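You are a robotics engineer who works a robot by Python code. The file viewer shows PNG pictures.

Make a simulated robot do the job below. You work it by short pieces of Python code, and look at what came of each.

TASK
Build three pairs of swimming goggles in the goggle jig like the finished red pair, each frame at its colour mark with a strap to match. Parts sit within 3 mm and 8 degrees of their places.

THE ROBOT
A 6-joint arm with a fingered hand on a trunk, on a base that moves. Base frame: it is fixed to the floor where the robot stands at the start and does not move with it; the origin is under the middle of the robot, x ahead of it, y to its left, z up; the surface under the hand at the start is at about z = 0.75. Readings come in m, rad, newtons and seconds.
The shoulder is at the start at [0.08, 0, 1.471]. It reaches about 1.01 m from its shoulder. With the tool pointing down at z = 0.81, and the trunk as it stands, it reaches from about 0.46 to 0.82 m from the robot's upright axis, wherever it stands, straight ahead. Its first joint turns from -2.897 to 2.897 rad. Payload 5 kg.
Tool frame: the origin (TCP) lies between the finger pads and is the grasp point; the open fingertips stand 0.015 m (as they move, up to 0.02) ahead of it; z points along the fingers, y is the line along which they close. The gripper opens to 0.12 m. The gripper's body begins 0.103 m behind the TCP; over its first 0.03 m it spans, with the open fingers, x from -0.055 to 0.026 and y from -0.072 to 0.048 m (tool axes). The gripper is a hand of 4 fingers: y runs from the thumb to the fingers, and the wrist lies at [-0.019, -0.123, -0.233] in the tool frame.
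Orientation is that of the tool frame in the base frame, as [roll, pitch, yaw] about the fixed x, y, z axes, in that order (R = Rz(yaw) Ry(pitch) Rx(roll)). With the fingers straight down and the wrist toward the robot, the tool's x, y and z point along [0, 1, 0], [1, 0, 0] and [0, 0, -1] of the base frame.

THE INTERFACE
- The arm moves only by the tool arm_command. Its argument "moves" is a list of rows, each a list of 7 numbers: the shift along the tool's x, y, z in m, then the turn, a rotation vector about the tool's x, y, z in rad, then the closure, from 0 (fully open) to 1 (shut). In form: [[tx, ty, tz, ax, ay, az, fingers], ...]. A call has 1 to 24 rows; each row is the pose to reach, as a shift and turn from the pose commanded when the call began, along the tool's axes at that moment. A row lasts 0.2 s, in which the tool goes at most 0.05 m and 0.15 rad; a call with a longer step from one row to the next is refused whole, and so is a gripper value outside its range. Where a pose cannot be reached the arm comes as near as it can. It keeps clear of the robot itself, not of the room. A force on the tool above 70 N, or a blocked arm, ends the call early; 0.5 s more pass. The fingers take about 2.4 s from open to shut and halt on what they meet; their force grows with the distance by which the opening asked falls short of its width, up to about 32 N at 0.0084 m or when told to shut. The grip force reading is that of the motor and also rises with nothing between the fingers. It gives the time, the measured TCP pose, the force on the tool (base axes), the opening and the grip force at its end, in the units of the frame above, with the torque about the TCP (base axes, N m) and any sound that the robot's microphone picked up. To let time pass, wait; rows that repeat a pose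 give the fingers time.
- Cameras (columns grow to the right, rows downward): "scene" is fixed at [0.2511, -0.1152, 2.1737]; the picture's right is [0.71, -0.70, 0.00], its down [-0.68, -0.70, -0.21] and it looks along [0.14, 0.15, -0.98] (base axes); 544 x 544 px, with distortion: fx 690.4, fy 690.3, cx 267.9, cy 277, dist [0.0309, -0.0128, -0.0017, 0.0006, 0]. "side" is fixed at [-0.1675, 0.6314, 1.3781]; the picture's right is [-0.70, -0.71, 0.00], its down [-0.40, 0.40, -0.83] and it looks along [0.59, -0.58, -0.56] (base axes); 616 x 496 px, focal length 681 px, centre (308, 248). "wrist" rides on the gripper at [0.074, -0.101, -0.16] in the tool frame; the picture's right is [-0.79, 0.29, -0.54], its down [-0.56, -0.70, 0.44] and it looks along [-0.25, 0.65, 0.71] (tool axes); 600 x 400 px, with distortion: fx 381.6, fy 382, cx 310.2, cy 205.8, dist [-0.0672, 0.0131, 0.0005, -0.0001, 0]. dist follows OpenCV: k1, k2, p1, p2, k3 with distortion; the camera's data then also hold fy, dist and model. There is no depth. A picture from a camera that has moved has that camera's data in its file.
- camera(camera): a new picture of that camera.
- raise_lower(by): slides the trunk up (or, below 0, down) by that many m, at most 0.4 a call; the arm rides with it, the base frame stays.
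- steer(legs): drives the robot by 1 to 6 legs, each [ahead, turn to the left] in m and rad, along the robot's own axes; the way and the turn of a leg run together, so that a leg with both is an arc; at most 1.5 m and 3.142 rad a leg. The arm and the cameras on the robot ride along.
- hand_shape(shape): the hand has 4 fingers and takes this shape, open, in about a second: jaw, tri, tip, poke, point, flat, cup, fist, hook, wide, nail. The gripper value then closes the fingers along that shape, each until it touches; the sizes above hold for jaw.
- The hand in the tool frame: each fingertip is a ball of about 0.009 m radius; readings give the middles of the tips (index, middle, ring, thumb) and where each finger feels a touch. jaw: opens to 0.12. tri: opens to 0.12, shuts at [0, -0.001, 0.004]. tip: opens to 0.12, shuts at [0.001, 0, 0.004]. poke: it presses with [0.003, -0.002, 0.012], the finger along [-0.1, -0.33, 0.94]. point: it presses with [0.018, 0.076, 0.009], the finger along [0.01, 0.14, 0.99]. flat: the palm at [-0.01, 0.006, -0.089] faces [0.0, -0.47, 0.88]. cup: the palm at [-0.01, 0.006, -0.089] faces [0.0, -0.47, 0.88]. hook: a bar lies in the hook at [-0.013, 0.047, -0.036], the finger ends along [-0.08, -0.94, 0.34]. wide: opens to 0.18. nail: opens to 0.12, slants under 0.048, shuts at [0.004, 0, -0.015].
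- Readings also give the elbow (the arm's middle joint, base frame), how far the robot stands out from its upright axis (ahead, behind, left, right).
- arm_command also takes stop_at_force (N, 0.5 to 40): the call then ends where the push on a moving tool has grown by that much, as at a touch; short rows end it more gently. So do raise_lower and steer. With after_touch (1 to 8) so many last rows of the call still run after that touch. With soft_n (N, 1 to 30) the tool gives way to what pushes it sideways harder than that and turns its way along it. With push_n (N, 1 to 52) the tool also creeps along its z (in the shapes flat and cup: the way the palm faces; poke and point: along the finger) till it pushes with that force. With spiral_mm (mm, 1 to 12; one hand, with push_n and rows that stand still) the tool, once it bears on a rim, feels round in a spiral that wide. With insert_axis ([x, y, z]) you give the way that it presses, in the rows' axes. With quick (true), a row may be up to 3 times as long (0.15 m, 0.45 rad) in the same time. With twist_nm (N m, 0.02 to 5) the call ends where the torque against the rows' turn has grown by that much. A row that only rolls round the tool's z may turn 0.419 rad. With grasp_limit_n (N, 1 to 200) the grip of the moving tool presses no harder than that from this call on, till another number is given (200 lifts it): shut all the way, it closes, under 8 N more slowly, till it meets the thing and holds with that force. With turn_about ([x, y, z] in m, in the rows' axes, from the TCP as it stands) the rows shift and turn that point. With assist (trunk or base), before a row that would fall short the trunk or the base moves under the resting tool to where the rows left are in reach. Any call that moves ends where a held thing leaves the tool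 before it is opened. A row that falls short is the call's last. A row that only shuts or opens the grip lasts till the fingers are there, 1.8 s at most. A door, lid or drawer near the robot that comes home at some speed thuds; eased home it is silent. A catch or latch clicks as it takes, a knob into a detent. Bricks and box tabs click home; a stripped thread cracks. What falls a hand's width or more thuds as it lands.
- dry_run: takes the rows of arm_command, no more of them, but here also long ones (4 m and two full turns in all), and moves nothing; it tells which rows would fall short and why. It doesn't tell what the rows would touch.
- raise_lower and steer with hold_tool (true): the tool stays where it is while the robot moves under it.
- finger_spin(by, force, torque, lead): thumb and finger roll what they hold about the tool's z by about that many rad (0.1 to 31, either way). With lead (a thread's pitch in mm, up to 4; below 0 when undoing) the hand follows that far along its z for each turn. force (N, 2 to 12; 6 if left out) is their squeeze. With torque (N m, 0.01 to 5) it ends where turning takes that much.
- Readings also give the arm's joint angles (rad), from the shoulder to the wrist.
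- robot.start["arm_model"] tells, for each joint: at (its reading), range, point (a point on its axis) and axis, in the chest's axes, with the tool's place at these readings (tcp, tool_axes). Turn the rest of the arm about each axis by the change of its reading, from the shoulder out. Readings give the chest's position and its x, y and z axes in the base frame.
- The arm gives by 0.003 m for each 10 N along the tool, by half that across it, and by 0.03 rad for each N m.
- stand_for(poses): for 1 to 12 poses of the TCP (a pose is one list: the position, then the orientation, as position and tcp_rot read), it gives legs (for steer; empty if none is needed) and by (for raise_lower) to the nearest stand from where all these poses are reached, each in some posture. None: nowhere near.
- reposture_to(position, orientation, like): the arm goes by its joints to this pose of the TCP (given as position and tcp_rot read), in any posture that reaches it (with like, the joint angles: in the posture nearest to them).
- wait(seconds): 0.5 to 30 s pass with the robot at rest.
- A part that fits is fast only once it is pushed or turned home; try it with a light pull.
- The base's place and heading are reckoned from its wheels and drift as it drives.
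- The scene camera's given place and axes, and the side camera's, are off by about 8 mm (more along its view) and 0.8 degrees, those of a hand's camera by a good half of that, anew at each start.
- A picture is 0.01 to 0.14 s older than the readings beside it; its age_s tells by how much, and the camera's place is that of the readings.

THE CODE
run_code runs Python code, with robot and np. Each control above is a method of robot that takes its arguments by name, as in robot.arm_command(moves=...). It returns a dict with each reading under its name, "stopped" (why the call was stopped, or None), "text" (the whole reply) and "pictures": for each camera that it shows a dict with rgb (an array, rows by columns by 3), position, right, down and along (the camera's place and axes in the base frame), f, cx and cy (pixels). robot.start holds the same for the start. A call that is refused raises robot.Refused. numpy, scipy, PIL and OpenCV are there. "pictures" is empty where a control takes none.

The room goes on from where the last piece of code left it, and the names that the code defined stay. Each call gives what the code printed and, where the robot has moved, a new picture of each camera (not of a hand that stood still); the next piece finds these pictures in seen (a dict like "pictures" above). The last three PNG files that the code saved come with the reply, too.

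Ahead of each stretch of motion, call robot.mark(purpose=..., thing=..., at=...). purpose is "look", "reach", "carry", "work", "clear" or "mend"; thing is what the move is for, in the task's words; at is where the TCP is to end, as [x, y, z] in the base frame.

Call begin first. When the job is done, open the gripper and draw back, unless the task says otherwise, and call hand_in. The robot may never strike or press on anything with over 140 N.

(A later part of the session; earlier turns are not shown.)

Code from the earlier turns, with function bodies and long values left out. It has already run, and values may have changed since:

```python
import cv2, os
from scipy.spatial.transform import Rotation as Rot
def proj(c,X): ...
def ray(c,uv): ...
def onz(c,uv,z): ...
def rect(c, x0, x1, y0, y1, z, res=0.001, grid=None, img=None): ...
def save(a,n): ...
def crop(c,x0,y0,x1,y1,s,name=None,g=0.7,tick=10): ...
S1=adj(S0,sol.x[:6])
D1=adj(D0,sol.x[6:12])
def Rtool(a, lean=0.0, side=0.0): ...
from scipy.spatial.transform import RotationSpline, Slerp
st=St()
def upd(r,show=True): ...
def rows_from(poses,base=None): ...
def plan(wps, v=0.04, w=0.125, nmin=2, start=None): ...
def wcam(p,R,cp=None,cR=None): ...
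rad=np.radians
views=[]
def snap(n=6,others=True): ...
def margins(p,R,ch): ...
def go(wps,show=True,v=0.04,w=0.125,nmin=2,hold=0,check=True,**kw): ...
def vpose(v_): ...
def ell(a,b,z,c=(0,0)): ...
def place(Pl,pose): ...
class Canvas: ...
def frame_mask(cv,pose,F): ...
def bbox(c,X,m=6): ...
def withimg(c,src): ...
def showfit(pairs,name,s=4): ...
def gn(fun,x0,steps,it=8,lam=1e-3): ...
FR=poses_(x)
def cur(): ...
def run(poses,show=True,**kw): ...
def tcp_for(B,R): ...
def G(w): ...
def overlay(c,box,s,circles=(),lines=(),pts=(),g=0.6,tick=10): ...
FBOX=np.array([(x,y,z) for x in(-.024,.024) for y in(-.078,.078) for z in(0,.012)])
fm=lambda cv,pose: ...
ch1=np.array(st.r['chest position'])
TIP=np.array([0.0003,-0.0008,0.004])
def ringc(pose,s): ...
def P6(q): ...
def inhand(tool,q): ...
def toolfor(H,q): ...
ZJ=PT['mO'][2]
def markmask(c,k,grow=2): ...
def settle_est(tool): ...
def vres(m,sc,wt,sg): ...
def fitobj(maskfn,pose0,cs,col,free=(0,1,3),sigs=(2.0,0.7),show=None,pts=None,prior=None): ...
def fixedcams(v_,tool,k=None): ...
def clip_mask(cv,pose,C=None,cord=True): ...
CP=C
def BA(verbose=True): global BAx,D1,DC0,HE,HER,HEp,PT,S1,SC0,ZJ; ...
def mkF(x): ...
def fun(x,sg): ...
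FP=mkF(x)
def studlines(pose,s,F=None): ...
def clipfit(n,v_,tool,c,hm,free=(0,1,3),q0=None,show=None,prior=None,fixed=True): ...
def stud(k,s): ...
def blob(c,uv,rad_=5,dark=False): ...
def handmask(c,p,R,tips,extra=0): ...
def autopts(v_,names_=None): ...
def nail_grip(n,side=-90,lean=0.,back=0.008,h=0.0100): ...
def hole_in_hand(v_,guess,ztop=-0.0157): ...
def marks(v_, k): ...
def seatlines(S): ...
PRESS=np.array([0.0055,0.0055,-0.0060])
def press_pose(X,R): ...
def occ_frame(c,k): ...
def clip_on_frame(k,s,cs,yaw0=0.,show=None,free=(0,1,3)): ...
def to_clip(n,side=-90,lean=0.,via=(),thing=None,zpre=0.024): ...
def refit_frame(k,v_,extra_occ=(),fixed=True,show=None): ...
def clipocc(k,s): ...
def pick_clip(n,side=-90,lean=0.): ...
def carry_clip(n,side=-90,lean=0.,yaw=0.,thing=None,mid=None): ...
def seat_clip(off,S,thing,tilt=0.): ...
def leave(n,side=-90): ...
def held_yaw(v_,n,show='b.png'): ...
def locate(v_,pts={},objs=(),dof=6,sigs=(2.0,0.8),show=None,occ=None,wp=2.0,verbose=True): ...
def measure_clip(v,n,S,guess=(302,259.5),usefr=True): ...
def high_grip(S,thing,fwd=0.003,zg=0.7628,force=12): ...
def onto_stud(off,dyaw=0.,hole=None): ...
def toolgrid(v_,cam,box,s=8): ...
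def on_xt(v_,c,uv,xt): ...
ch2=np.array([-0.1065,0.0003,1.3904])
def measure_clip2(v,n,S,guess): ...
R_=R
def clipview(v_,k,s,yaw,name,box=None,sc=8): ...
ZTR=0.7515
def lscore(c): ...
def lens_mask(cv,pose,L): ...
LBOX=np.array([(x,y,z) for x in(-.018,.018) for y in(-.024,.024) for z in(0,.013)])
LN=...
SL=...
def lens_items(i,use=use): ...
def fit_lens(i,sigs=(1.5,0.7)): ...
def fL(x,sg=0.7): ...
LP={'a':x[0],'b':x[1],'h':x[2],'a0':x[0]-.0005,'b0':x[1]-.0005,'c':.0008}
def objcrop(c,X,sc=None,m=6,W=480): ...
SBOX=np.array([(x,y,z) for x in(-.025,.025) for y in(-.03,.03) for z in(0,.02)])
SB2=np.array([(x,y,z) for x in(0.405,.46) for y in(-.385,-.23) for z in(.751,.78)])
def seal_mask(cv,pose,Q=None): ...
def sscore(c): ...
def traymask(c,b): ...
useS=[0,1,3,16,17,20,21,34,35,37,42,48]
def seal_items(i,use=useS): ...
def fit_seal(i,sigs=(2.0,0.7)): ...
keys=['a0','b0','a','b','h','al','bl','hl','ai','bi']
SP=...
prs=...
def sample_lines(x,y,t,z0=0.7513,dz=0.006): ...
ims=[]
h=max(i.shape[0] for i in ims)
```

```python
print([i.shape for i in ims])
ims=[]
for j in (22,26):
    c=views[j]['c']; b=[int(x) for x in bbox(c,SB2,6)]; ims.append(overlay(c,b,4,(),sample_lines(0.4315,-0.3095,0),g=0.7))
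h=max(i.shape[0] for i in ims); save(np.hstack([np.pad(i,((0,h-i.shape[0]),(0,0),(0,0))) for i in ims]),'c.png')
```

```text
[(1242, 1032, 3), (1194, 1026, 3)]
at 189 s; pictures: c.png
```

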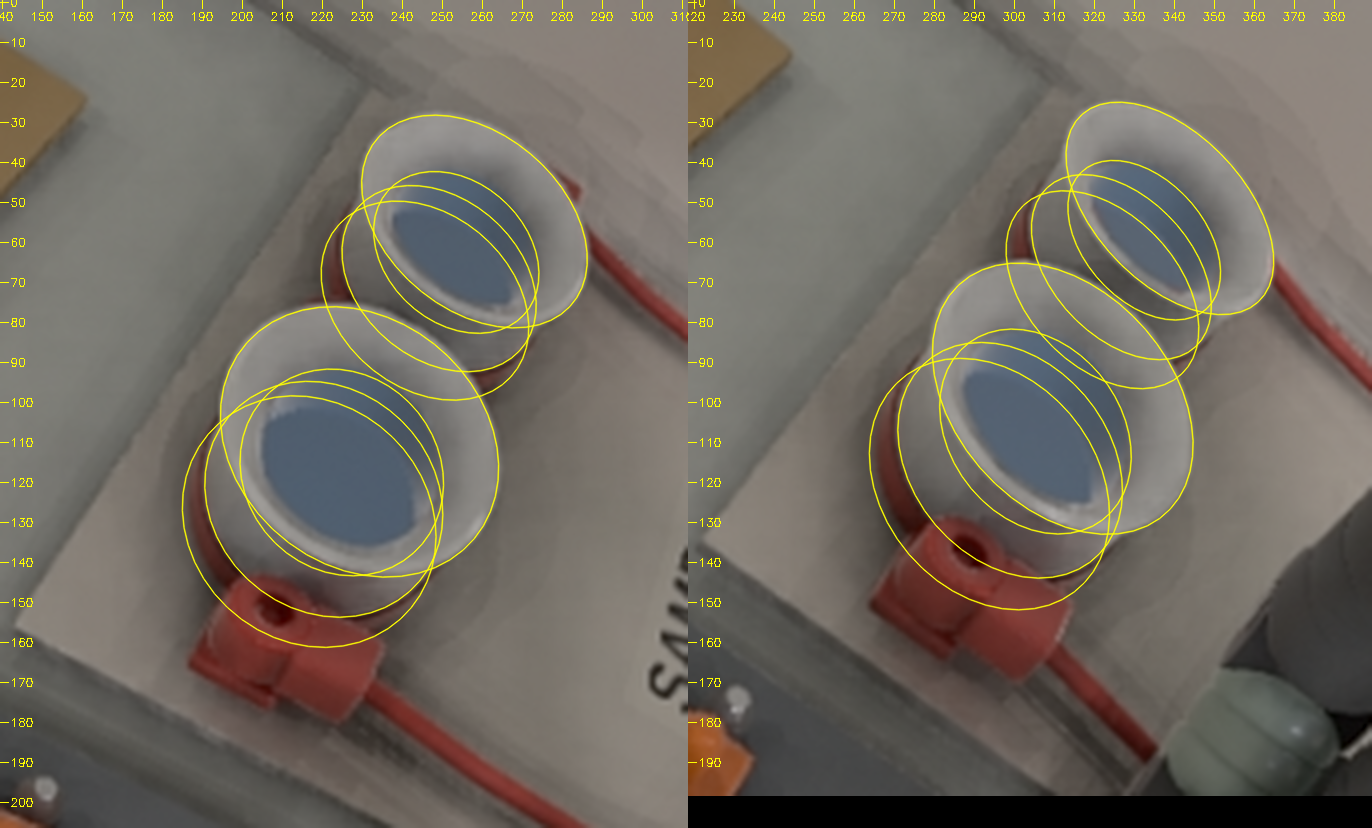

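```python
for i in range(0,27):
    v_=views[i]; R=v_['R']; print(i,v_['p'].round(3),'a',np.degrees(np.arctan2(R[1,1],R[0,1])).round(0),'lean',np.degrees(np.arcsin(R[2,1])).round(0),v_['r'].get('shape') if 'r' in v_ else '', v_['r']['gripper_width'] if 'r' in v_ else '',v_['tips'][[0,3]].tolist() if 'tips' in v_ else '')
```

```text
0 [0.421 0.211 0.898] a -28.0 lean 0.0 tip 0.1161 [[-0.0004, 0.0643, 0.0052], [-0.0006, -0.0703, 0.002]]
1 [0.414 0.054 0.878] a -48.0 lean -0.0 tip 0.0862 [[-0.0002, 0.0519, 0.0051], [-0.0001, -0.0519, 0.0042]]
2 [0.414 0.056 0.879] a -48.0 lean 0.0 tip 0.0797 [[-0.0002, 0.0488, 0.0049], [-0.0004, -0.051, 0.0037]]
3 [ 0.444 -0.111  0.85 ] a -72.0 lean -0.0 tip 0.047 [[0.001, 0.0291, 0.004], [0.0005, -0.0328, 0.0033]]
4 [ 0.53  -0.249  0.804] a -90.0 lean 0.0 tip 0.0483 [[-0.001, 0.0329, 0.0047], [-0.0001, -0.0346, 0.003]]
5 [ 0.531 -0.247  0.78 ] a -90.0 lean 0.0 tip 0.0483 [[-0.001, 0.0329, 0.0047], [-0.0001, -0.0346, 0.003]]
6 [ 0.53  -0.247  0.78 ] a -90.0 lean -0.0 tip 0.0486 [[-0.001, 0.0329, 0.0047], [-0.0001, -0.0346, 0.003]]
7 [ 0.53  -0.247  0.779] a -90.0 lean -0.0 tip 0.0127 [[0.0018, 0.0118, 0.0046], [-0.0008, -0.0143, 0.0037]]
8 [ 0.53  -0.247  0.785] a -90.0 lean -0.0 tip 0.0004 [[0.0015, 0.0098, 0.0049], [0.0001, -0.0119, 0.004]]
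9 [ 0.534 -0.283  0.789] a -46.0 lean -0.0 tip 0.0318 [[0.0, 0.038, 0.005], [0.0, -0.0395, 0.0035]]
10 [ 0.534 -0.283  0.772] a -46.0 lean 0.0 tip 0.0411 [[0.0007, 0.0296, 0.005], [0.0006, -0.0306, 0.0027]]
11 [ 0.445 -0.156  0.784] a -49.0 lean -0.0 tip 0.0421 [[0.0002, 0.029, 0.0049], [0.0001, -0.0309, 0.0029]]
12 [ 0.446 -0.155  0.774] a -49.0 lean -0.0 tip 0.0421 [[-0.0003, 0.0305, 0.005], [0.0001, -0.0309, 0.0029]]
13 [ 0.445 -0.156  0.8  ] a -49.0 lean -0.0 tip 0.0584 [[-0.0002, 0.038, 0.0055], [-0.0001, -0.0387, 0.0032]]
14 [ 0.594 -0.283  0.789] a -51.0 lean 0.0 tip 0.0584 [[-0.0002, 0.038, 0.0055], [-0.0001, -0.0387, 0.0032]]
15 [ 0.599 -0.283  0.772] a -51.0 lean 0.0 tip 0.04 [[-0.0003, 0.029, 0.0054], [0.0013, -0.0315, 0.0044]]
16 [0.449 0.225 0.783] a -50.0 lean 0.0 tip 0.0417 [[-0.0003, 0.029, 0.0054], [0.0006, -0.0325, 0.0028]]
17 [0.447 0.223 0.774] a -49.0 lean 0.0 tip 0.0416 [[-0.0003, 0.029, 0.0054], [0.0006, -0.0325, 0.0028]]
18 [ 0.597 -0.112  0.79 ] a -51.0 lean -0.0 tip 0.0581 [[0.0002, 0.0384, 0.0045], [-0.0002, -0.0392, 0.0025]]
19 [ 0.599 -0.113  0.772] a -51.0 lean 0.0 tip 0.0429 [[-0.0002, 0.0279, 0.0047], [-0.0004, -0.0326, 0.0022]]
20 [0.447 0.033 0.782] a -50.0 lean 0.0 tip 0.0417 [[-0.0002, 0.0279, 0.0047], [-0.0004, -0.0326, 0.0022]]
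21 [0.447 0.034 0.774] a -49.0 lean -0.0 tip 0.0416 [[-0.0002, 0.0279, 0.0047], [0.001, -0.032, 0.0031]]
22 [ 0.36  -0.186  0.78 ] a -98.0 lean 0.0 tip 0.022 [[0.0017, 0.0205, 0.0045], [0.0002, -0.0231, 0.0037]]
23 [ 0.361 -0.185  0.766] a -98.0 lean 3.0 tip 0.0103 [[0.0033, 0.0111, 0.0044], [0.0003, -0.0143, 0.0029]]
24 [ 0.407 -0.188  0.793] a -90.0 lean 3.0 tip 0.0 [[0.0028, 0.0078, 0.0056], [-0.0004, -0.0102, 0.0037]]
25 [ 0.387 -0.185  0.806] a -90.0 lean -0.0 nail 0.0234 [[0.004, 0.0212, -0.0154], [0.0027, -0.0217, -0.0159]]
26 [ 0.385 -0.186  0.744] a -90.0 lean 0.0 nail 0.0246 [[0.004, 0.0212, -0.0154], [0.0027, -0.0217, -0.0159]]
at 189 s; pictures: none, as the robot has not moved
```

```python
def handcrop(j,cam='d',s=8,half=60):
    v_=views[j]; c=withimg(D1,v_['d']); tool=v_.get('tool',vpose(v_)); T=lambda X:tool[0]+np.array(X)@tool[1].T
    u=proj(c,T([0,0,-0.03])); b=(int(u[0])-half,int(u[1])-half,int(u[0])+half,int(u[1])+half*2//3)
    L=[T([(0,y,0.02),(0,y,-0.08)]) for y in np.arange(-0.06,0.081,0.02)]+[T([(0,-0.06,z),(0,0.08,z)]) for z in np.arange(-0.08,0.021,0.02)]
    return overlay(c,b,s,circles=[(T(t),0.009) for t in v_['tips'][[0,3]]],lines=L,g=0.55)
print([j for j in range(27) if 'd' in views[j]])
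save(handcrop(18),'a.png'); save(handcrop(20),'b.png')
save(crop(views[20]['w'],220,100,450,400,3,None,0.55,20),'c.png')
```

```text
[0, 1, 2, 3, 4, 5, 6, 7, 8, 9, 10, 11, 12, 13, 14, 16, 17, 18, 20, 21, 22, 23, 24, 25, 26]
at 189 s; pictures: a.png, b.png, c.png
```

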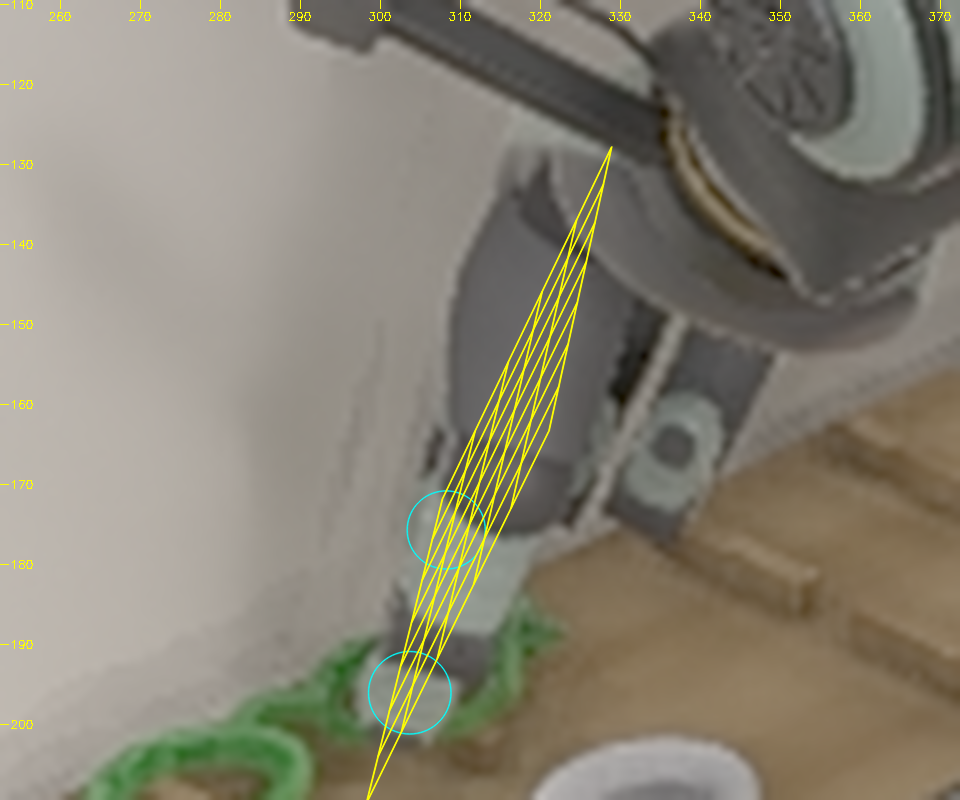

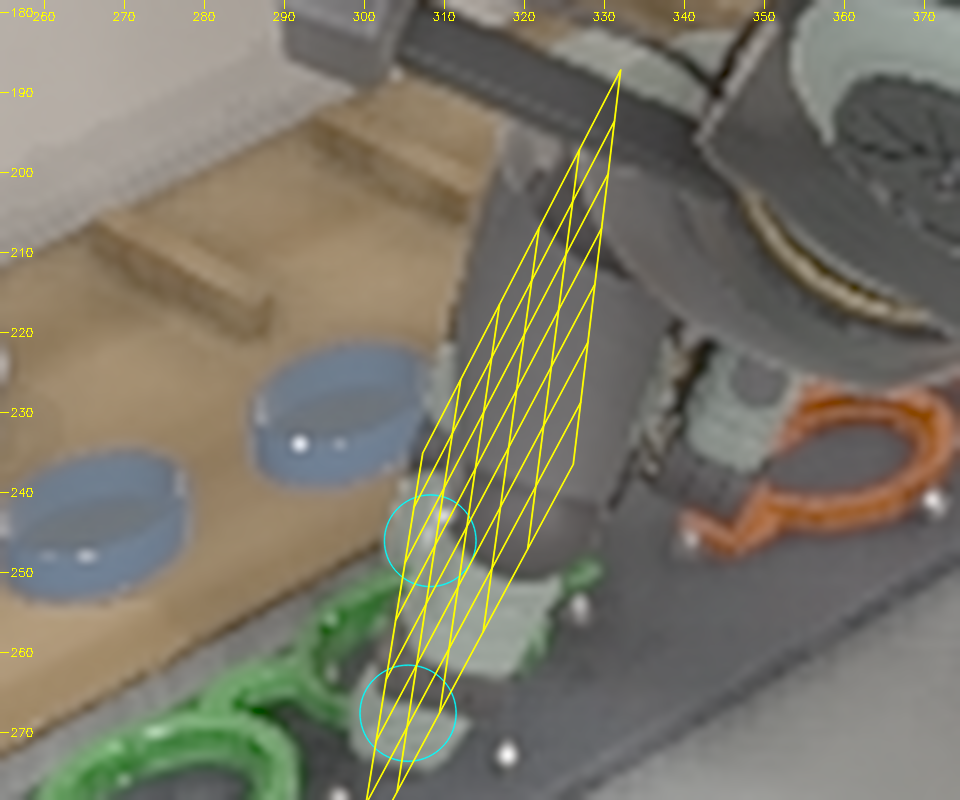

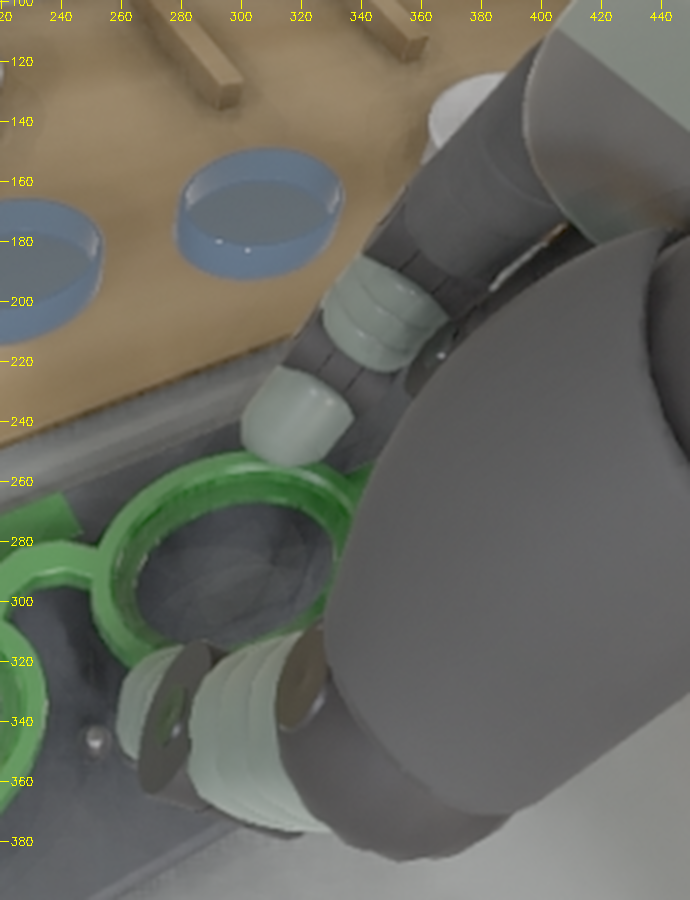

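```python
v0=views[20]; cT=wcam(np.zeros(3),np.eye(3),HEp,HER)
def on_x(uv,xt):
    d=ray(cT,np.array([uv],float))[0]; o=cT['position']; return (o+d*(xt-o[0])/d[0]).round(4)
print(proj(cT,v0['tips']))
print('DIP',[on_x((329,221),x) for x in (0.001,0.002,0.003)])
print('PIP',[on_x((359,190),x) for x in (0.003,0.004,0.005)])
print('thumb IP face',[on_x((278,337),x) for x in (0.008,0.009,0.010)])
print('thumb MCP face',[on_x((320,326),x) for x in (0.010,0.012)])
print(TIP,PRESS)
for j in (10,12,15,17,19,21): print(j,views[j]['r'].get('text','').split('touch:')[-1].split('\n')[0][:200], views[j]['p'])
```

```text
[[315.3736 241.9968]
 [418.808  245.4694]
 [476.3939 274.9979]
 [281.9821 337.2277]]
DIP [array([ 0.001 ,  0.0376, -0.006 ]), array([ 0.002 ,  0.0356, -0.0083]), array([ 0.003 ,  0.0335, -0.0105])]
PIP [array([ 0.003 ,  0.0431, -0.0335]), array([ 0.004 ,  0.0409, -0.0354]), array([ 0.005 ,  0.0387, -0.0373])]
thumb IP face [array([ 0.008 , -0.0401, -0.0132]), array([ 0.009 , -0.0411, -0.0156]), array([ 0.01  , -0.0422, -0.018 ])]
thumb MCP face [array([ 0.01  , -0.0446, -0.0497]), array([ 0.012 , -0.0466, -0.0534])]
[ 0.0003 -0.0008  0.004 ] [ 0.0055  0.0055 -0.006 ]
10  [[-0.0017, 0.0246, 0.0066], -, -, [0.0008, -0.024, 0.0053]] [ 0.5343 -0.2834  0.7723]
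12  [[-0.0019, 0.0244, 0.0059], -, -, [0.0014, -0.0225, 0.0047]] [ 0.4459 -0.155   0.7738]
15  [[-0.0009, 0.0223, 0.0055], -, -, [0.0005, -0.025, 0.006]] [ 0.5989 -0.2835  0.772 ]
17  [[-0.0006, 0.0232, 0.0059], -, -, [0.0003, -0.0247, 0.0078]] [0.4467 0.2233 0.7741]
19  [[-0.0005, 0.0215, 0.0044], -, -, [0.0007, -0.0245, 0.0049]] [ 0.5995 -0.1132  0.772 ]
21  [[-0.0007, 0.0218, 0.0045], -, -, [0.0001, -0.026, 0.0065]] [0.4469 0.0338 0.7741]
at 189 s; pictures: none, as the robot has not moved
```

```python
def handmodel(w):
    yi=w/2+0.009; S=[]
    def cap(a,b,r1,r2=None,n=4):
        r2=r1 if r2 is None else r2
        for t in np.linspace(0,1,n): S.append((*(np.array(a)*(1-t)+np.array(b)*t),r1*(1-t)+r2*t))
    pip=(0.004,0.043+0.55*(yi-0.028),-0.036); dip=(0.002,yi+0.008-0.25*max(0,yi-0.03),-0.010)
    cap((0,yi,0.005),dip,0.009); cap(dip,pip,0.009); cap(pip,(0.008,0.038,-0.085),0.010,0.012)
    ip=(0,-yi-0.009,-0.016); mcp=(0,-0.046-0.4*(yi-0.031),-0.051)
    cap((0,-yi,0.003),ip,0.0095); cap(ip,mcp,0.011,0.013); cap(mcp,(0.002,-0.048,-0.11),0.014,0.024)
    for x,dz in((-0.014,0.004),(-0.036,0.0)):
        cap((x,0.034,-0.029+dz),(x,-0.002,-0.039+dz),0.009); cap((x,0.034,-0.029+dz),(x,0.038,-0.085),0.010,0.012)
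    for x in(-0.036,0.006):
        cap((x,0.028,-0.10),(x,-0.052,-0.135),0.022,0.022,5)
    cap((-0.015,-0.04,-0.14),(-0.019,-0.123,-0.233),0.04,0.06,5)
    cap((0.076,-0.106,-0.167),(0.02,-0.10,-0.20),0.022,0.012)
    return np.array(S)
SB=np.array([0.444,0.3725,0.7513]); SU=np.array([0.15,0,0.2621]); SLEN=np.linalg.norm(SU); SU=SU/SLEN
def clearance(p,R,w,skip=(),placed=None):
    H=handmodel(w); X=p+H[:,:3]@R.T; r=H[:,3]; out={}
    d=X-SB; u=np.clip(d@SU,0,SLEN+.02); y=np.maximum(d[:,1],0); near=SB+u[:,None]*SU+y[:,None]*np.array([0,1,0]); out['sign']=(np.linalg.norm(X-near,axis=1)-r-0.002).min()
    out['wall']=(0.643-X[:,0]-r).min()
    best=1
    obs=[(('S',i),SL[i],SP['a'],SP['b'],SP['h']) for i in SL]+[(('L',i),LN[i],LP['a'],LP['b'],LP['h']) for i in LN]
    for nm,q,a,b,h in obs:
        if nm in skip: continue
        E=np.concatenate([place(ell(a*f,b*f,h),q) for f in(1,.7,.3)]+[place(ell(a,b,h-0.003),q)])
        dd=(np.linalg.norm(X[:,None]-E[None],axis=2)-r[:,None]).min()
        if dd<best: best=dd; who=nm
    out['part']=best
    return {k:round(float(x),4) for k,x in out.items()},(who if best<1 else None)
LT=rad(-2)
def lens_grip(i,phi,side=0.,h=0.0135):
    q=LN[i]; R=Rtool(q[3]+rad(phi),LT,rad(side)); return tcp_for([q[0],q[1],q[2]+h],R),R
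def ring_pose(k,s,dz): return np.r_[ringc(list(np.r_[FR[k][:2],ZJ,FR[k][3]]),s)[:2],ZJ+dz,FR[k][3]]
LPLAN=[(0,'p',1,-22,8),(1,'p',-1,-28,0),(2,'g',1,-25,0),(3,'g',-1,-36,0),(4,'o',1,-30,0),(5,'o',-1,-28,0)]
def dr(p,R):
    t=robot.dry_run(moves=rows_from([(p,R,st.g)]))['text']; return t.split('\n')[0][:150]
for i,k,s,phi,side in LPLAN:
    Tg,Rg=lens_grip(i,phi,side); H=inhand((Tg,Rg),LN[i]); Tp,Rp=toolfor(H,ring_pose(k,s,0.0015))
    print(i,Tg,clearance(Tg,Rg,0.041,[('L',i)]),margins(Tg,Rg,ch2)[1].round(2),dr(Tg+[0,0,.02],Rg))
    print('   ',Tp,clearance(Tp,Rp,0.041,[('L',i)])[0]['sign'],margins(Tp,Rp,ch2)[1].round(2),dr(Tp+[0,0,.025],Rp))
```

```text
0 [0.5329 0.3146 0.7689] ({'sign': 0.0173, 'wall': 0.0665, 'part': 0.0139}, ('S', 0)) [-0.69  0.45  0.    1.1  -0.65 -1.29  1.48] every row is in reach
    [0.447  0.2898 0.7752] 0.0663 [-0.72  0.15  0.    1.55 -0.56 -1.28  1.19] every row is in reach
1 [0.5283 0.2444 0.769 ] ({'sign': 0.062, 'wall': 0.0635, 'part': 0.0118}, ('S', 1)) [-0.57  0.32  0.    1.31 -0.56 -1.24  1.01] every row is in reach
    [0.4478 0.2243 0.7753] 0.1243 [-0.65  0.15  0.    1.57 -0.61 -1.42  1.14] every row is in reach
2 [0.5293 0.1749 0.769 ] ({'sign': 0.0566, 'wall': 0.0691, 'part': 0.0168}, ('L', 3)) [-0.51  0.33  0.    1.3  -0.64 -1.4   1.27] every row is in reach
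    [0.4474 0.0993 0.7753] 0.1924 [-0.38 -0.02  0.    1.76 -0.5  -1.28  0.85] every row is in reach
3 [0.5431 0.108  0.769 ] ({'sign': 0.1276, 'wall': 0.0514, 'part': 0.0027}, ('S', 3)) [-0.34  0.24  0.    1.43 -0.54 -1.24  0.95] every row is in reach
    [0.4468 0.0332 0.7753] 0.2242 [-0.26 -0.03  0.    1.77 -0.53 -1.32  0.92] every row is in reach
4 [0.5385 0.0363 0.769 ] ({'sign': 0.2011, 'wall': 0.0552, 'part': 0.0062}, ('S', 4)) [-0.18  0.17  0.    1.52 -0.44 -1.16  0.74] every row is in reach
    [ 0.4469 -0.0899  0.7753] 0.3457 [ 0.12 -0.07  0.    1.82 -0.27 -1.12  0.43] every row is in reach
5 [ 0.5327 -0.0282  0.769 ] ({'sign': 0.2714, 'wall': 0.0599, 'part': 0.0246}, ('S', 5)) [-0.02  0.13  0.    1.58 -0.3  -1.09  0.49] every row is in reach
    [ 0.4475 -0.1559  0.7753] 0.4105 [ 0.31 -0.03  0.    1.78 -0.12 -1.08  0.19] every row is in reach
at 189 s; pictures: scene, wrist, side
```

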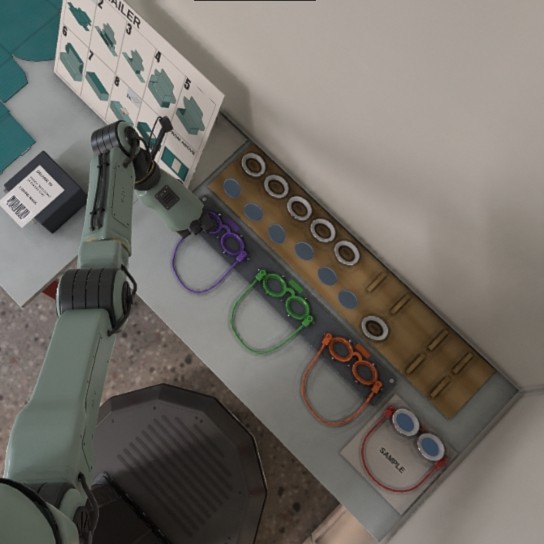

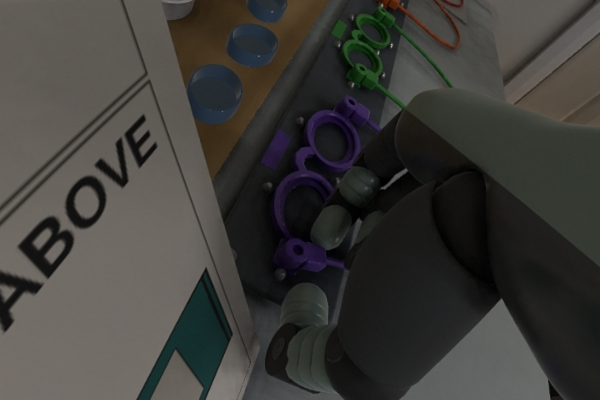

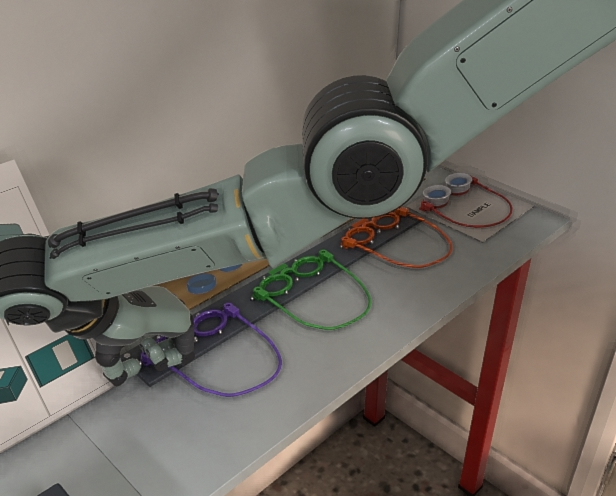

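```python
def seal_grip(i,phi,side=0.,h=0.0135):
    q=SL[i]; R=Rtool(q[3]+rad(phi),LT*0.8,rad(side)); return tcp_for([q[0],q[1],q[2]+h],R),R
def swidth(phi): return 2/np.hypot(np.cos(rad(phi))/SP['b'],np.sin(rad(phi))/SP['a'])
allL=[('L',i) for i in LN]
SPLAN=[(5,'o',-1,-30,0),(4,'o',1,-50,5),(3,'g',-1,-55,5),(2,'g',1,-48,10),(1,'p',1,-46,20),(0,'p',-1,-36,28)]
gone=[]
for i,k,s,phi,side in SPLAN:
    Tg,Rg=seal_grip(i,phi,side); H=inhand((Tg,Rg),SL[i]); Tp,Rp=toolfor(H,ring_pose(k,s,0.006)); gone.append(('S',i)); w=swidth(phi)+0.006
    print(i,Tg,round(w,4),clearance(Tg,Rg,w,allL+gone),clearance(Tg+[0,0,.025],Rg,w,allL+gone)[0]['sign'])
    for ch in(ch1,ch2): print('     ',round(margins(Tg,Rg,ch)[0],4),margins(Tg,Rg,ch)[1].round(2),margins(Tp,Rp,ch)[1].round(2))
for i,k,s,phi,side in LPLAN:
    Tg,Rg=lens_grip(i,phi,side); H=inhand((Tg,Rg),LN[i]); Tp,Rp=toolfor(H,ring_pose(k,s,0.0015)); print(i,margins(Tp,Rp,ch1)[1].round(2))
for j in (11,12,20,21): print(views[j]['r']['text'].split('joint angles:')[1].split('\n')[0:2])
```

```text
5 [ 0.5263 -0.1078  0.769 ] 0.053 ({'sign': 0.3505, 'wall': 0.0629, 'part': 0.132}, ('S', 4)) 0.3533
      0.0 [ 0.17  0.13  0.    1.44 -0.2  -0.92  0.32] [ 0.3  -0.03  0.    1.66 -0.16 -0.97  0.26]
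      0.0 [ 0.17  0.13  0.    1.57 -0.18 -1.05  0.29] [ 0.3  -0.03  0.    1.79 -0.15 -1.1   0.24]
4 [0.6005 0.0409 0.769 ] 0.0566 ({'sign': 0.1841, 'wall': 0.0035, 'part': 0.0099}, ('S', 3)) 0.1828
      0.0 [-0.23  0.41  0.    1.03 -0.64 -1.14  1.37] [ 0.05 -0.05  0.    1.68 -0.47 -1.12  0.94]
      0.0 [-0.23  0.39  0.    1.2  -0.61 -1.26  1.27] [ 0.05 -0.05  0.    1.81 -0.45 -1.24  0.88]
3 [0.6003 0.1098 0.769 ] 0.0576 ({'sign': 0.1161, 'wall': 0.0019, 'part': 0.0112}, ('S', 2)) 0.1147
      0.0 [-0.35  0.46  0.    0.95 -0.66 -1.16  1.45] [-0.31  0.01  0.    1.61 -0.63 -1.36  1.36]
      0.0 [-0.34  0.43  0.    1.13 -0.63 -1.28  1.35] [-0.31  0.01  0.    1.74 -0.62 -1.47  1.28]
2 [0.6003 0.1789 0.7689] 0.0562 ({'sign': 0.055, 'wall': 0.0056, 'part': 0.0106}, ('S', 1)) 0.0541
      0.0 [-0.45  0.51  0.    0.86 -0.69 -1.14  1.64] [-0.43 -0.01  0.    1.62 -0.62 -1.28  1.42]
      0.0 [-0.45  0.47  0.    1.06 -0.65 -1.27  1.54] [-0.43 -0.01  0.    1.75 -0.6  -1.39  1.34]
1 [0.5997 0.2473 0.7687] 0.0558 ({'sign': 0.0215, 'wall': 0.0043, 'part': 0.0157}, ('S', 0)) 0.0291
      0.0 [-0.52  0.45  0.    0.92 -0.69 -0.95  1.68] [-0.79  0.16  0.    1.37 -0.71 -1.28  1.83]
      0.0 [-0.52  0.41  0.    1.11 -0.63 -1.07  1.57] [-0.79  0.15  0.    1.51 -0.69 -1.38  1.74]
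0 [0.5993 0.316  0.7684] 0.0539 ({'sign': 0.0196, 'wall': 0.0039, 'part': 1.0}, None) 0.032
      0.0 [-0.59  0.48  0.    0.82 -0.75 -0.79  1.85] [-0.59 -0.05  0.    1.58 -0.6  -0.93  1.6 ]
      0.0 [-0.59  0.43  0.    1.04 -0.66 -0.92  1.7 ] [-0.59 -0.06  0.    1.72 -0.55 -1.04  1.51]
0 [-0.72  0.16  0.    1.41 -0.59 -1.17  1.27]
1 [-0.66  0.15  0.    1.43 -0.63 -1.31  1.22]
2 [-0.38 -0.02  0.    1.63 -0.53 -1.16  0.92]
3 [-0.26 -0.03  0.    1.64 -0.56 -1.2   0.99]
4 [ 0.12 -0.07  0.    1.69 -0.29 -0.99  0.48]
5 [ 0.31 -0.03  0.    1.65 -0.13 -0.94  0.21]
[' [0.41, -0.099, 0.0, 1.682, 0.03, -0.843, 0.574]', 'elbow: [-0.0294, 0.0017, 1.0269]']
[' [0.414, -0.094, 0.0, 1.646, 0.044, -0.813, 0.555]', 'elbow: [-0.0283, -0.002, 1.0277]']
[' [-0.178, -0.157, 0.0, 1.728, -0.461, -0.958, 1.33]', 'elbow: [-0.0534, -0.0021, 1.0272]']
[' [-0.173, -0.15, 0.0, 1.698, -0.456, -0.934, 1.325]', 'elbow: [-0.0484, -0.0054, 1.0246]']
at 189 s; pictures: none, as the robot has not moved
```

```python
def checkpath(poses,skip=(),lim=0.008,w=None):
    worst={}
    for P_,R__,g_ in poses:
        o,who=clearance(P_,R__,(1-g_)*0.12 if w is None else w,skip)
        for k_,x in o.items(): worst[k_]=min(worst.get(k_,1),x)
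    return worst
st.est=(np.array([0.4332,0.3350,0.7592]),R_); p,R=cur()
Tg,Rg=lens_grip(0,-22,8); sl=Slerp([0,1],Rot.from_matrix([R,Rg]))
M=np.array([0.476,0.300,0.806]); Rm=sl(0.7).as_matrix()
wps=[(p+[-0.001,-0.007,0.006],R,st.g),(p+[0.001,-0.015,0.026],sl(0.12).as_matrix(),G(0.03)),(M,Rm,G(0.06))]
poses=plan(wps,0.03); print(len(poses),[clearance(P_,R__,0.03)[0]['sign'] for P_,R__,g_ in poses], clearance(M,Rm,0.12))
poses2=plan([(0.5*M+0.5*Tg+[0,0,0.016],sl(0.9).as_matrix(),G(0.075)),(Tg+[0,0,0.021],Rg,G(0.041))],0.03,start=(M,Rm,0.)); print(len(poses2),checkpath(poses2,[('L',0)]))
```

```text
8 [0.0152, 0.0269, 0.0329, 0.0372, 0.0401, 0.0416, 0.0411, 0.0406] ({'sign': 0.0254, 'wall': 0.1161, 'part': 0.0306}, ('L', 1))
9 {'sign': 0.0197, 'wall': 0.0665, 'part': 0.0213}
at 189 s; pictures: none, as the robot has not moved
```

```python
robot.mark(purpose='reach',thing='lens',at=list(Tg))
t=robot.dry_run(moves=rows_from(poses))['text']; assert t.startswith('every'),t
r=run(poses)
est=cur(); r=robot.hand_shape(shape='tip'); upd(r,True); st.est=est; st.g=0.
r=go([(0.5*M+0.5*Tg+[0,0,0.016],sl(0.9).as_matrix(),G(0.075)),(Tg+[0,0,0.021],Rg,G(0.041))],v=0.03)
v=snap(); pts=autopts(v); print(pts)
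tool,c,hm=locate(v,pts)
def lm(cv,p_): return lens_mask(cv,p_,LP)
def trayocc(c,hm,i=None,si=None):
    o=np.maximum(hm,1-traymask(c,(0,0,600,400)).astype(np.uint8)); cv=Canvas(c,(0,0,600,400))
    for k in SL:
        if k!=si and k not in SGONE and ((place(SBOX,SL[k])-c['position'])@c['along']).min()>0.03: o=np.maximum(o,cv2.dilate((cv.down(seal_mask(cv,SL[k]))>0.3).astype(np.uint8),np.ones((5,5),np.uint8)))
    for k in LN:
        if k!=i and k not in LGONE and ((place(LBOX,LN[k])-c['position'])@c['along']).min()>0.03: o=np.maximum(o,cv2.dilate((cv.down(lens_mask(cv,LN[k],LP))>0.3).astype(np.uint8),np.ones((5,5),np.uint8)))
    return o
SGONE=[]; LGONE=[]
q=fitobj(lm,LN[0],[(c,trayocc(c,hm,0))],lscore,pts=LBOX,show='b.png',prior=[.003,.003,.003,.1,1,1]); print(q[:2]-LN[0][:2],np.degrees(q[3]))
```

```text
t 191.6 pos [0.4757 0.2994 0.803 ] rot [179.16  -7.28  37.36] F [0.1, -0.3, 0.7] T [-0.01, -0.02, 0.01] w 0.0587 ff 0.0 stopped None
    fingertips: [[0.0, 0.039, -0.0047], [-0.0109, -0.0043, -0.056], [-0.0331, -0.0075, -0.0651], [-0.0013, -0.0399, -0.0057]]
    joints allow a turn about the tool's z of: [1.396, -4.014]
   target [0.476 0.3   0.806] meas [0.4759 0.2992 0.8042] rot err deg [0.07 0.37 0.5 ]
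t 192.5 pos [0.4756 0.2996 0.8031] rot [178.88  -7.39  37.3 ] F [-0.4, 0.5, -0.2] T [0.0, -0.01, 0.02] w 0.1142 ff 0.2 stopped None
    fingertips: [[-0.0001, 0.0676, 0.0045], [-0.0109, -0.0043, -0.056], [-0.0331, -0.0075, -0.0651], [-0.0005, -0.069, 0.0026]]
t 194.7 pos [0.5324 0.3142 0.7877] rot [178.13  -8.14  53.86] F [-0.5, -0.4, -0.2] T [-0.01, 0.0, 0.0] w 0.0421 ff 0.0 stopped None
    fingertips: [[-0.0003, 0.0301, 0.005], [-0.0105, -0.0041, -0.0547], [-0.0331, -0.0075, -0.0651], [-0.0001, -0.0328, 0.0034]]
    joints allow a turn about the tool's z of: [0.873, -2.793]
   target [0.5329 0.3146 0.7899] meas [0.5327 0.3141 0.7887] rot err deg [0.21 0.08 0.03]
{'pTR': (435.26, 371.54), 'pR': (495.7, 393.42), 'gL': (521.69, 381.35)}
locate d [ 0.0004  0.0005 -0.0004  0.0004 -0.0003  0.0004] tool [0.5332 0.3148 0.7889] pt res [[-0.3, 0.4], [-0.2, -0.0], [0.1, -0.4]]
[ 0.001  -0.0001] -14.995040186271352
at 195 s; pictures: scene, wrist, side, b.png
```

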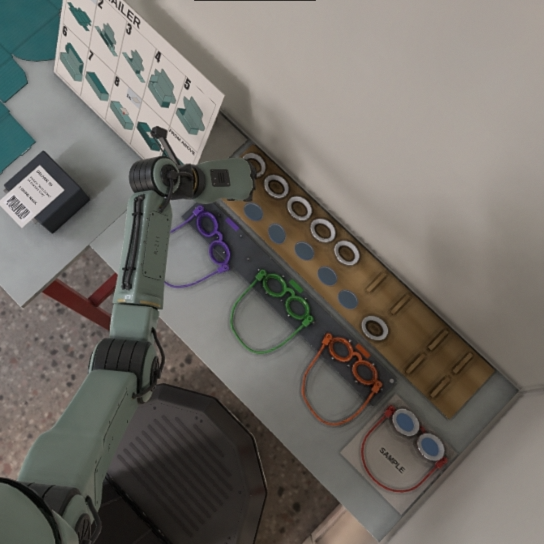

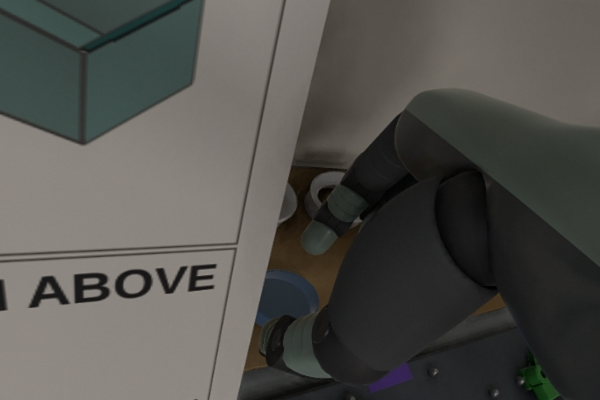

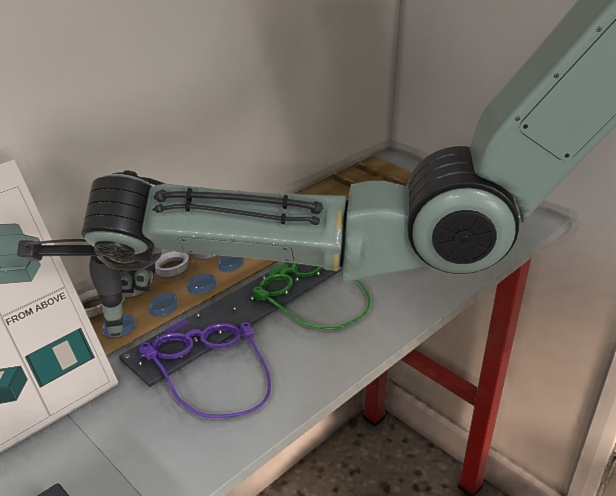

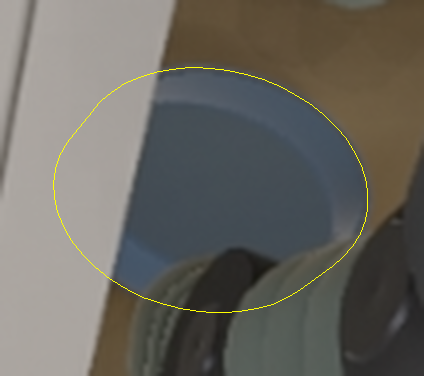

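```python
cS=withimg(S1,v['s']); cD=withimg(D1,v['d'])
save(crop(cD,120,295,290,425,8,None,0.6,10),'a.png')
save(rect(cS,0.28,0.50,0.12,0.40,0.762,0.0003,0.02,img=np.clip(255*(v['s']['rgbf']/255)**0.6,0,255).astype(np.uint8)),'b.png')
```

```text
at 195 s; pictures: a.png, b.png
```

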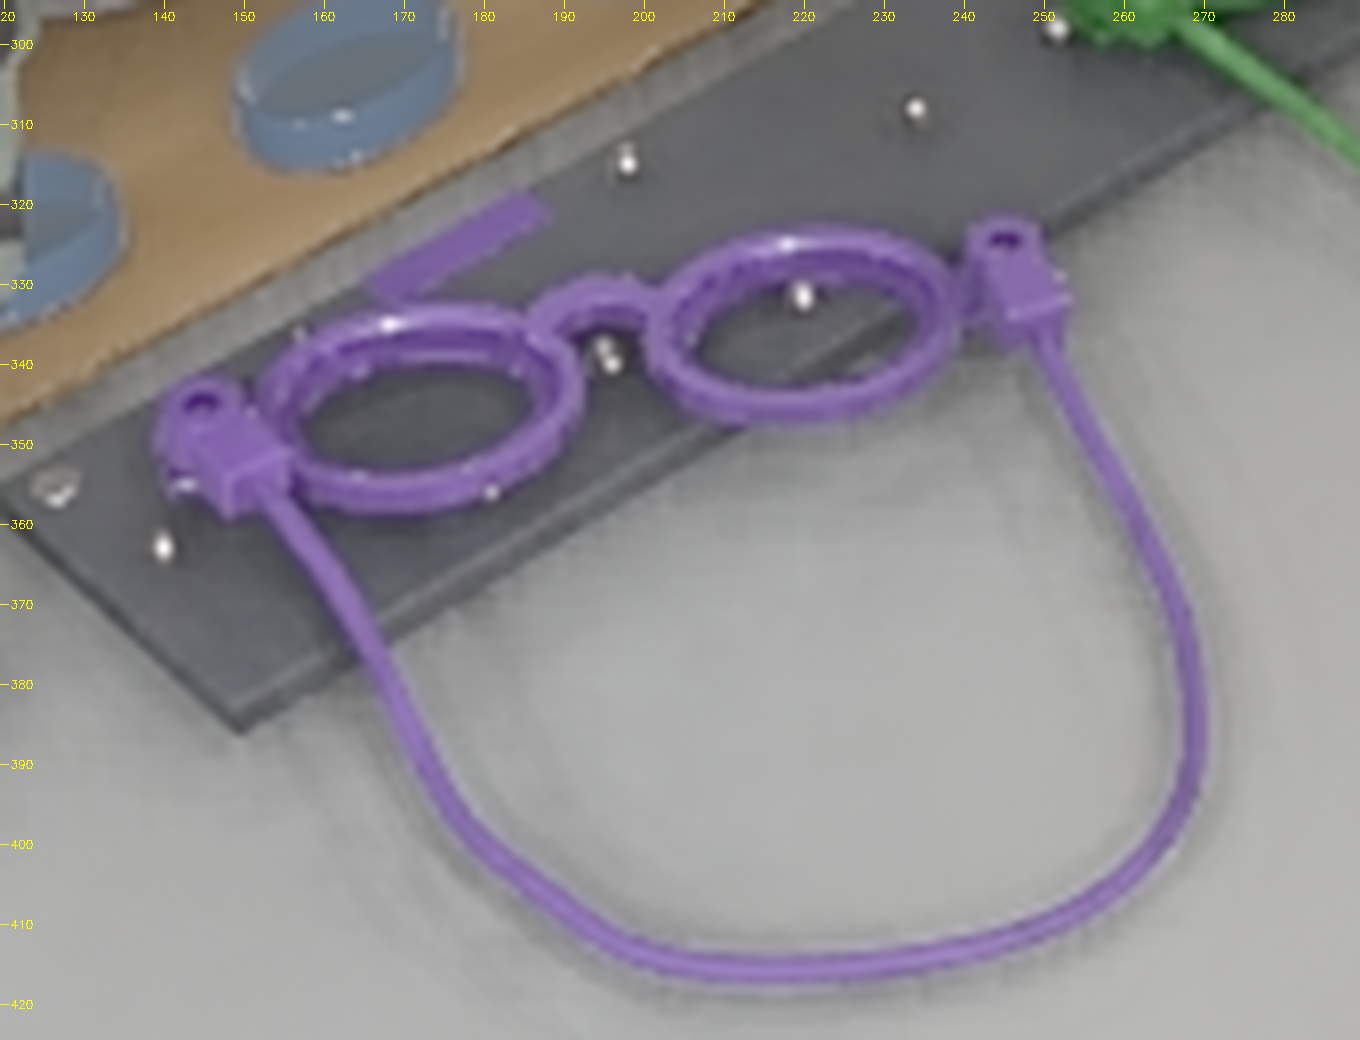

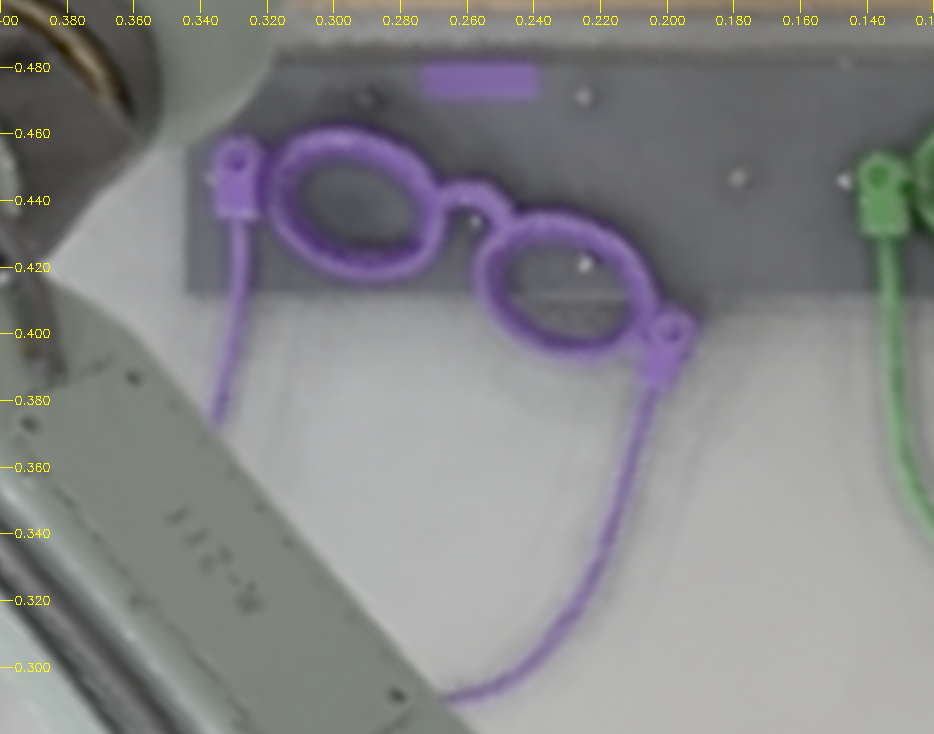

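```python
FRp_old=list(FR['p'])
CY={('p',1):rad(22.5),('p',-1):rad(-1),('g',1):rad(4),('g',-1):rad(-2),('o',1):rad(14),('o',-1):rad(9)}
def asm_mask(k):
    def f(cv,pose):
        pose=pose if isinstance(pose,tuple) else P6(pose)
        m=frame_mask(cv,pose,FP)
        for s in(1,-1):
            cp=(place(np.array([[0,s*0.069,0.003]]),pose)[0],pose[1]@Rot.from_rotvec([0,0,CY[(k,s)]]).as_matrix())
            m=np.maximum(m,clip_mask(cv,cp,CP))
        return m
    return f
ABOX=np.array([(x,y,z) for x in(-.032,.024) for y in(-.078,.078) for z in(0,.014)])
cs=fixedcams(v,tool,'p')
q=fitobj(asm_mask('p'),[0.425,0.262,0.759,rad(-22),0,0],cs,'p',free=(0,1,2,3,4,5),pts=ABOX,show='a.png',sigs=(2.0,1.0,0.7)); print(q[:3],np.degrees(q[3:]))
for s in(1,-1): print(s,place(np.array([[0,s*.033,0]]),P6(q)))
qP=q.copy()
for j in (20,21):
    v_=views[j]; q_=fitobj(fm,[0.447,0.068,0.762,0,0,0],[(v_['c'],np.maximum(v_['hm'],markmask(v_['c'],'g')))],'g',free=(0,1,2,3),pts=FBOX); print(j,v_['tool'][0],q_)
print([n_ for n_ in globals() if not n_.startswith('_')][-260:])
```

```text
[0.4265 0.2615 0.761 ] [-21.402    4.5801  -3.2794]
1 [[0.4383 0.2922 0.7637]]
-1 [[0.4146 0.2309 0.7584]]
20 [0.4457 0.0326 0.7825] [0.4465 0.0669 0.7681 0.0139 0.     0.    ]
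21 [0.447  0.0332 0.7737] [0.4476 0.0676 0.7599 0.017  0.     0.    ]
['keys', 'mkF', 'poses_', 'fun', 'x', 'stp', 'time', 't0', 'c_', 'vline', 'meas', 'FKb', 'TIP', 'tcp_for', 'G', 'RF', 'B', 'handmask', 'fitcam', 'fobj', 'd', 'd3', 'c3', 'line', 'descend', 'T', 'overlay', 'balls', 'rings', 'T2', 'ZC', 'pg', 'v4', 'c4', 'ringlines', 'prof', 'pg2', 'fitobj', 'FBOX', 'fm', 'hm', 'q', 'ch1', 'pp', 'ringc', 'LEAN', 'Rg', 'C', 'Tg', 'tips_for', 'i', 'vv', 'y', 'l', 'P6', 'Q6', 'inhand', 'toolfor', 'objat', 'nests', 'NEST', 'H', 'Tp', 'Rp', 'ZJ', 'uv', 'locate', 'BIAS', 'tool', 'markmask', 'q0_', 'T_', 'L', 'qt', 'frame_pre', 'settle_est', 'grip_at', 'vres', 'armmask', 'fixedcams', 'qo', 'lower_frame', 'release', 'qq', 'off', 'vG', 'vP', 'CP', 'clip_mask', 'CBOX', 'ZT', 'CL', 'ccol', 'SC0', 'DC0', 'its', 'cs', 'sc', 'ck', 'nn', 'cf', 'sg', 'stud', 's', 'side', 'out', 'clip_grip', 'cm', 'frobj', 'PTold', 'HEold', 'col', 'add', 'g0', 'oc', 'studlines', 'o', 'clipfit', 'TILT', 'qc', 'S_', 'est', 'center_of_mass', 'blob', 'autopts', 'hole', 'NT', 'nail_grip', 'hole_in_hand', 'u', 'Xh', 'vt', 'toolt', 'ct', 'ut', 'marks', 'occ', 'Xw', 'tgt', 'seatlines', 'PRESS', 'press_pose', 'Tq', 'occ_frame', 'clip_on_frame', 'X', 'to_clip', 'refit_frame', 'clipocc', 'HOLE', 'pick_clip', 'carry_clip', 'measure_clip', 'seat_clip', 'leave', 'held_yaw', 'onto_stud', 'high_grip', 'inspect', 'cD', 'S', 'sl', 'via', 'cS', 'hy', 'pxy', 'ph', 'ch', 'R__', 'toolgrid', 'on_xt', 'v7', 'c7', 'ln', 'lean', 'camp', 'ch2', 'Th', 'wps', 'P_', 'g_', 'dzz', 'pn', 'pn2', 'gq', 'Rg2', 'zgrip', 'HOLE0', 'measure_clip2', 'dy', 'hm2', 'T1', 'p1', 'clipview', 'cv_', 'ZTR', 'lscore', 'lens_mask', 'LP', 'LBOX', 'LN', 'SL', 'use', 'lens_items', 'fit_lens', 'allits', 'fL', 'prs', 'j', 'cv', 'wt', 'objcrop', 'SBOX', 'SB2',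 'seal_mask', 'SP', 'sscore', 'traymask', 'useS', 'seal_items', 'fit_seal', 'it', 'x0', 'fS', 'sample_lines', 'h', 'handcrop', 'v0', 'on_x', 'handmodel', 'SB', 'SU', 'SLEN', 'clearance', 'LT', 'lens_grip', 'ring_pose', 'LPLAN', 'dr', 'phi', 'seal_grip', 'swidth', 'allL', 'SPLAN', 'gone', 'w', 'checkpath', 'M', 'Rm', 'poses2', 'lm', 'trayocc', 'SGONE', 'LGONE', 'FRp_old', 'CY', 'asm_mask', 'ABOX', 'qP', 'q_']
at 195 s; pictures: a.png
```

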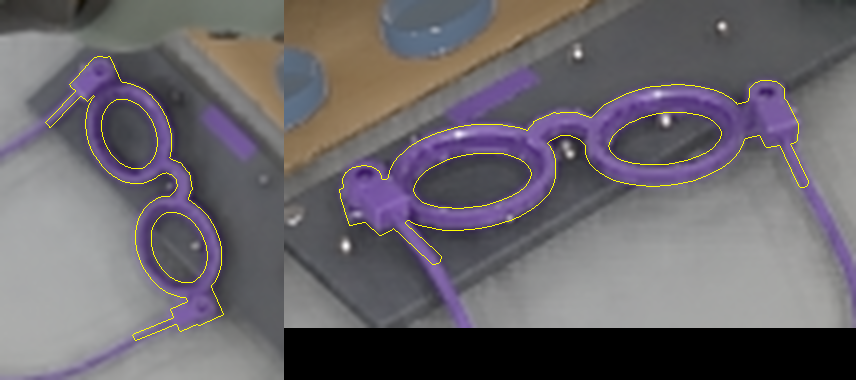

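```python
def ring_grip(q,s,phi,h=0.009):
    po,Ro=P6(q); R=Ro@Rtool(rad(phi),LT,0); B=po+Ro@np.array([0,s*0.033,h]); return tcp_for(B,R),R
settle_est(tool)
Tg,Rg=ring_grip(qP,1,-27); print(Tg,np.degrees(Rot.from_matrix(Rg).as_euler('xyz')),clearance(Tg,Rg,0.053),clearance(Tg+[0,0,.02],Rg,0.053))
p,R=cur(); sl=Slerp([0,1],Rot.from_matrix([R,Rg]))
wps=[(0.55*p+0.45*Tg+[0,-0.004,0.014],sl(0.3).as_matrix(),G(0.052)),(Tg+[0,0,0.019],Rg,G(0.053))]
print(checkpath(plan(wps,0.03)))
robot.mark(purpose='mend',thing='purple frame',at=list(Tg))
r=go(wps,v=0.03)
v=snap(); pts=autopts(v,['pTL','pTR','pR','gL','gTL','gTR','gBL','gBR','gN','scrL','pL']); print(pts)
tool,c,hm=locate(v,pts)
cs=[(c,np.maximum(v['hm'],markmask(c,'p')))]+fixedcams(v,tool,'p')
q=fitobj(asm_mask('p'),qP,cs,'p',free=(0,1,2,3,4,5),pts=ABOX,show='a.png',sigs=(1.5,0.7)); print(q[:3],np.degrees(q[3:]))
```

```text
[0.4375 0.2908 0.7766] [177.1493  -5.5667  41.7705] ({'sign': 0.0542, 'wall': 0.1652, 'part': 0.0434}, ('L', 1)) ({'sign': 0.0602, 'wall': 0.1652, 'part': 0.051}, ('L', 1))
{'sign': 0.0255, 'wall': 0.0773, 'part': 0.0183}
t 196.2 pos [0.436  0.2876 0.7951] rot [176.81  -5.67  41.83] F [0.1, 0.0, 0.1] T [0.0, 0.0, 0.0] w 0.0503 ff 0.1 stopped None
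    fingertips: [[-0.0001, 0.035, 0.0049], [-0.0105, -0.0041, -0.0547], [-0.0331, -0.0075, -0.0651], [-0.0006, -0.0365, 0.0035]]
    joints allow a turn about the tool's z of: [1.396, -4.363]
   target [0.4375 0.2908 0.7956] meas [0.4358 0.2878 0.7957] rot err deg [-0.23 -0.23 -0.04]
{'pTL': (249.37, 249.28), 'scrL': (167.06, 268.82), 'pL': (191.63, 311.98)}
locate d [-0.0007 -0.0005 -0.0004 -0.0001  0.0004  0.0003] tool [0.4355 0.2881 0.7955] pt res [[-0.9, 0.2], [0.6, 0.9], [0.2, -0.6]]
[0.4229 0.263  0.761 ] [-17.8993   2.8884 -11.3964]
at 196 s; pictures: scene, wrist, side, a.png
```

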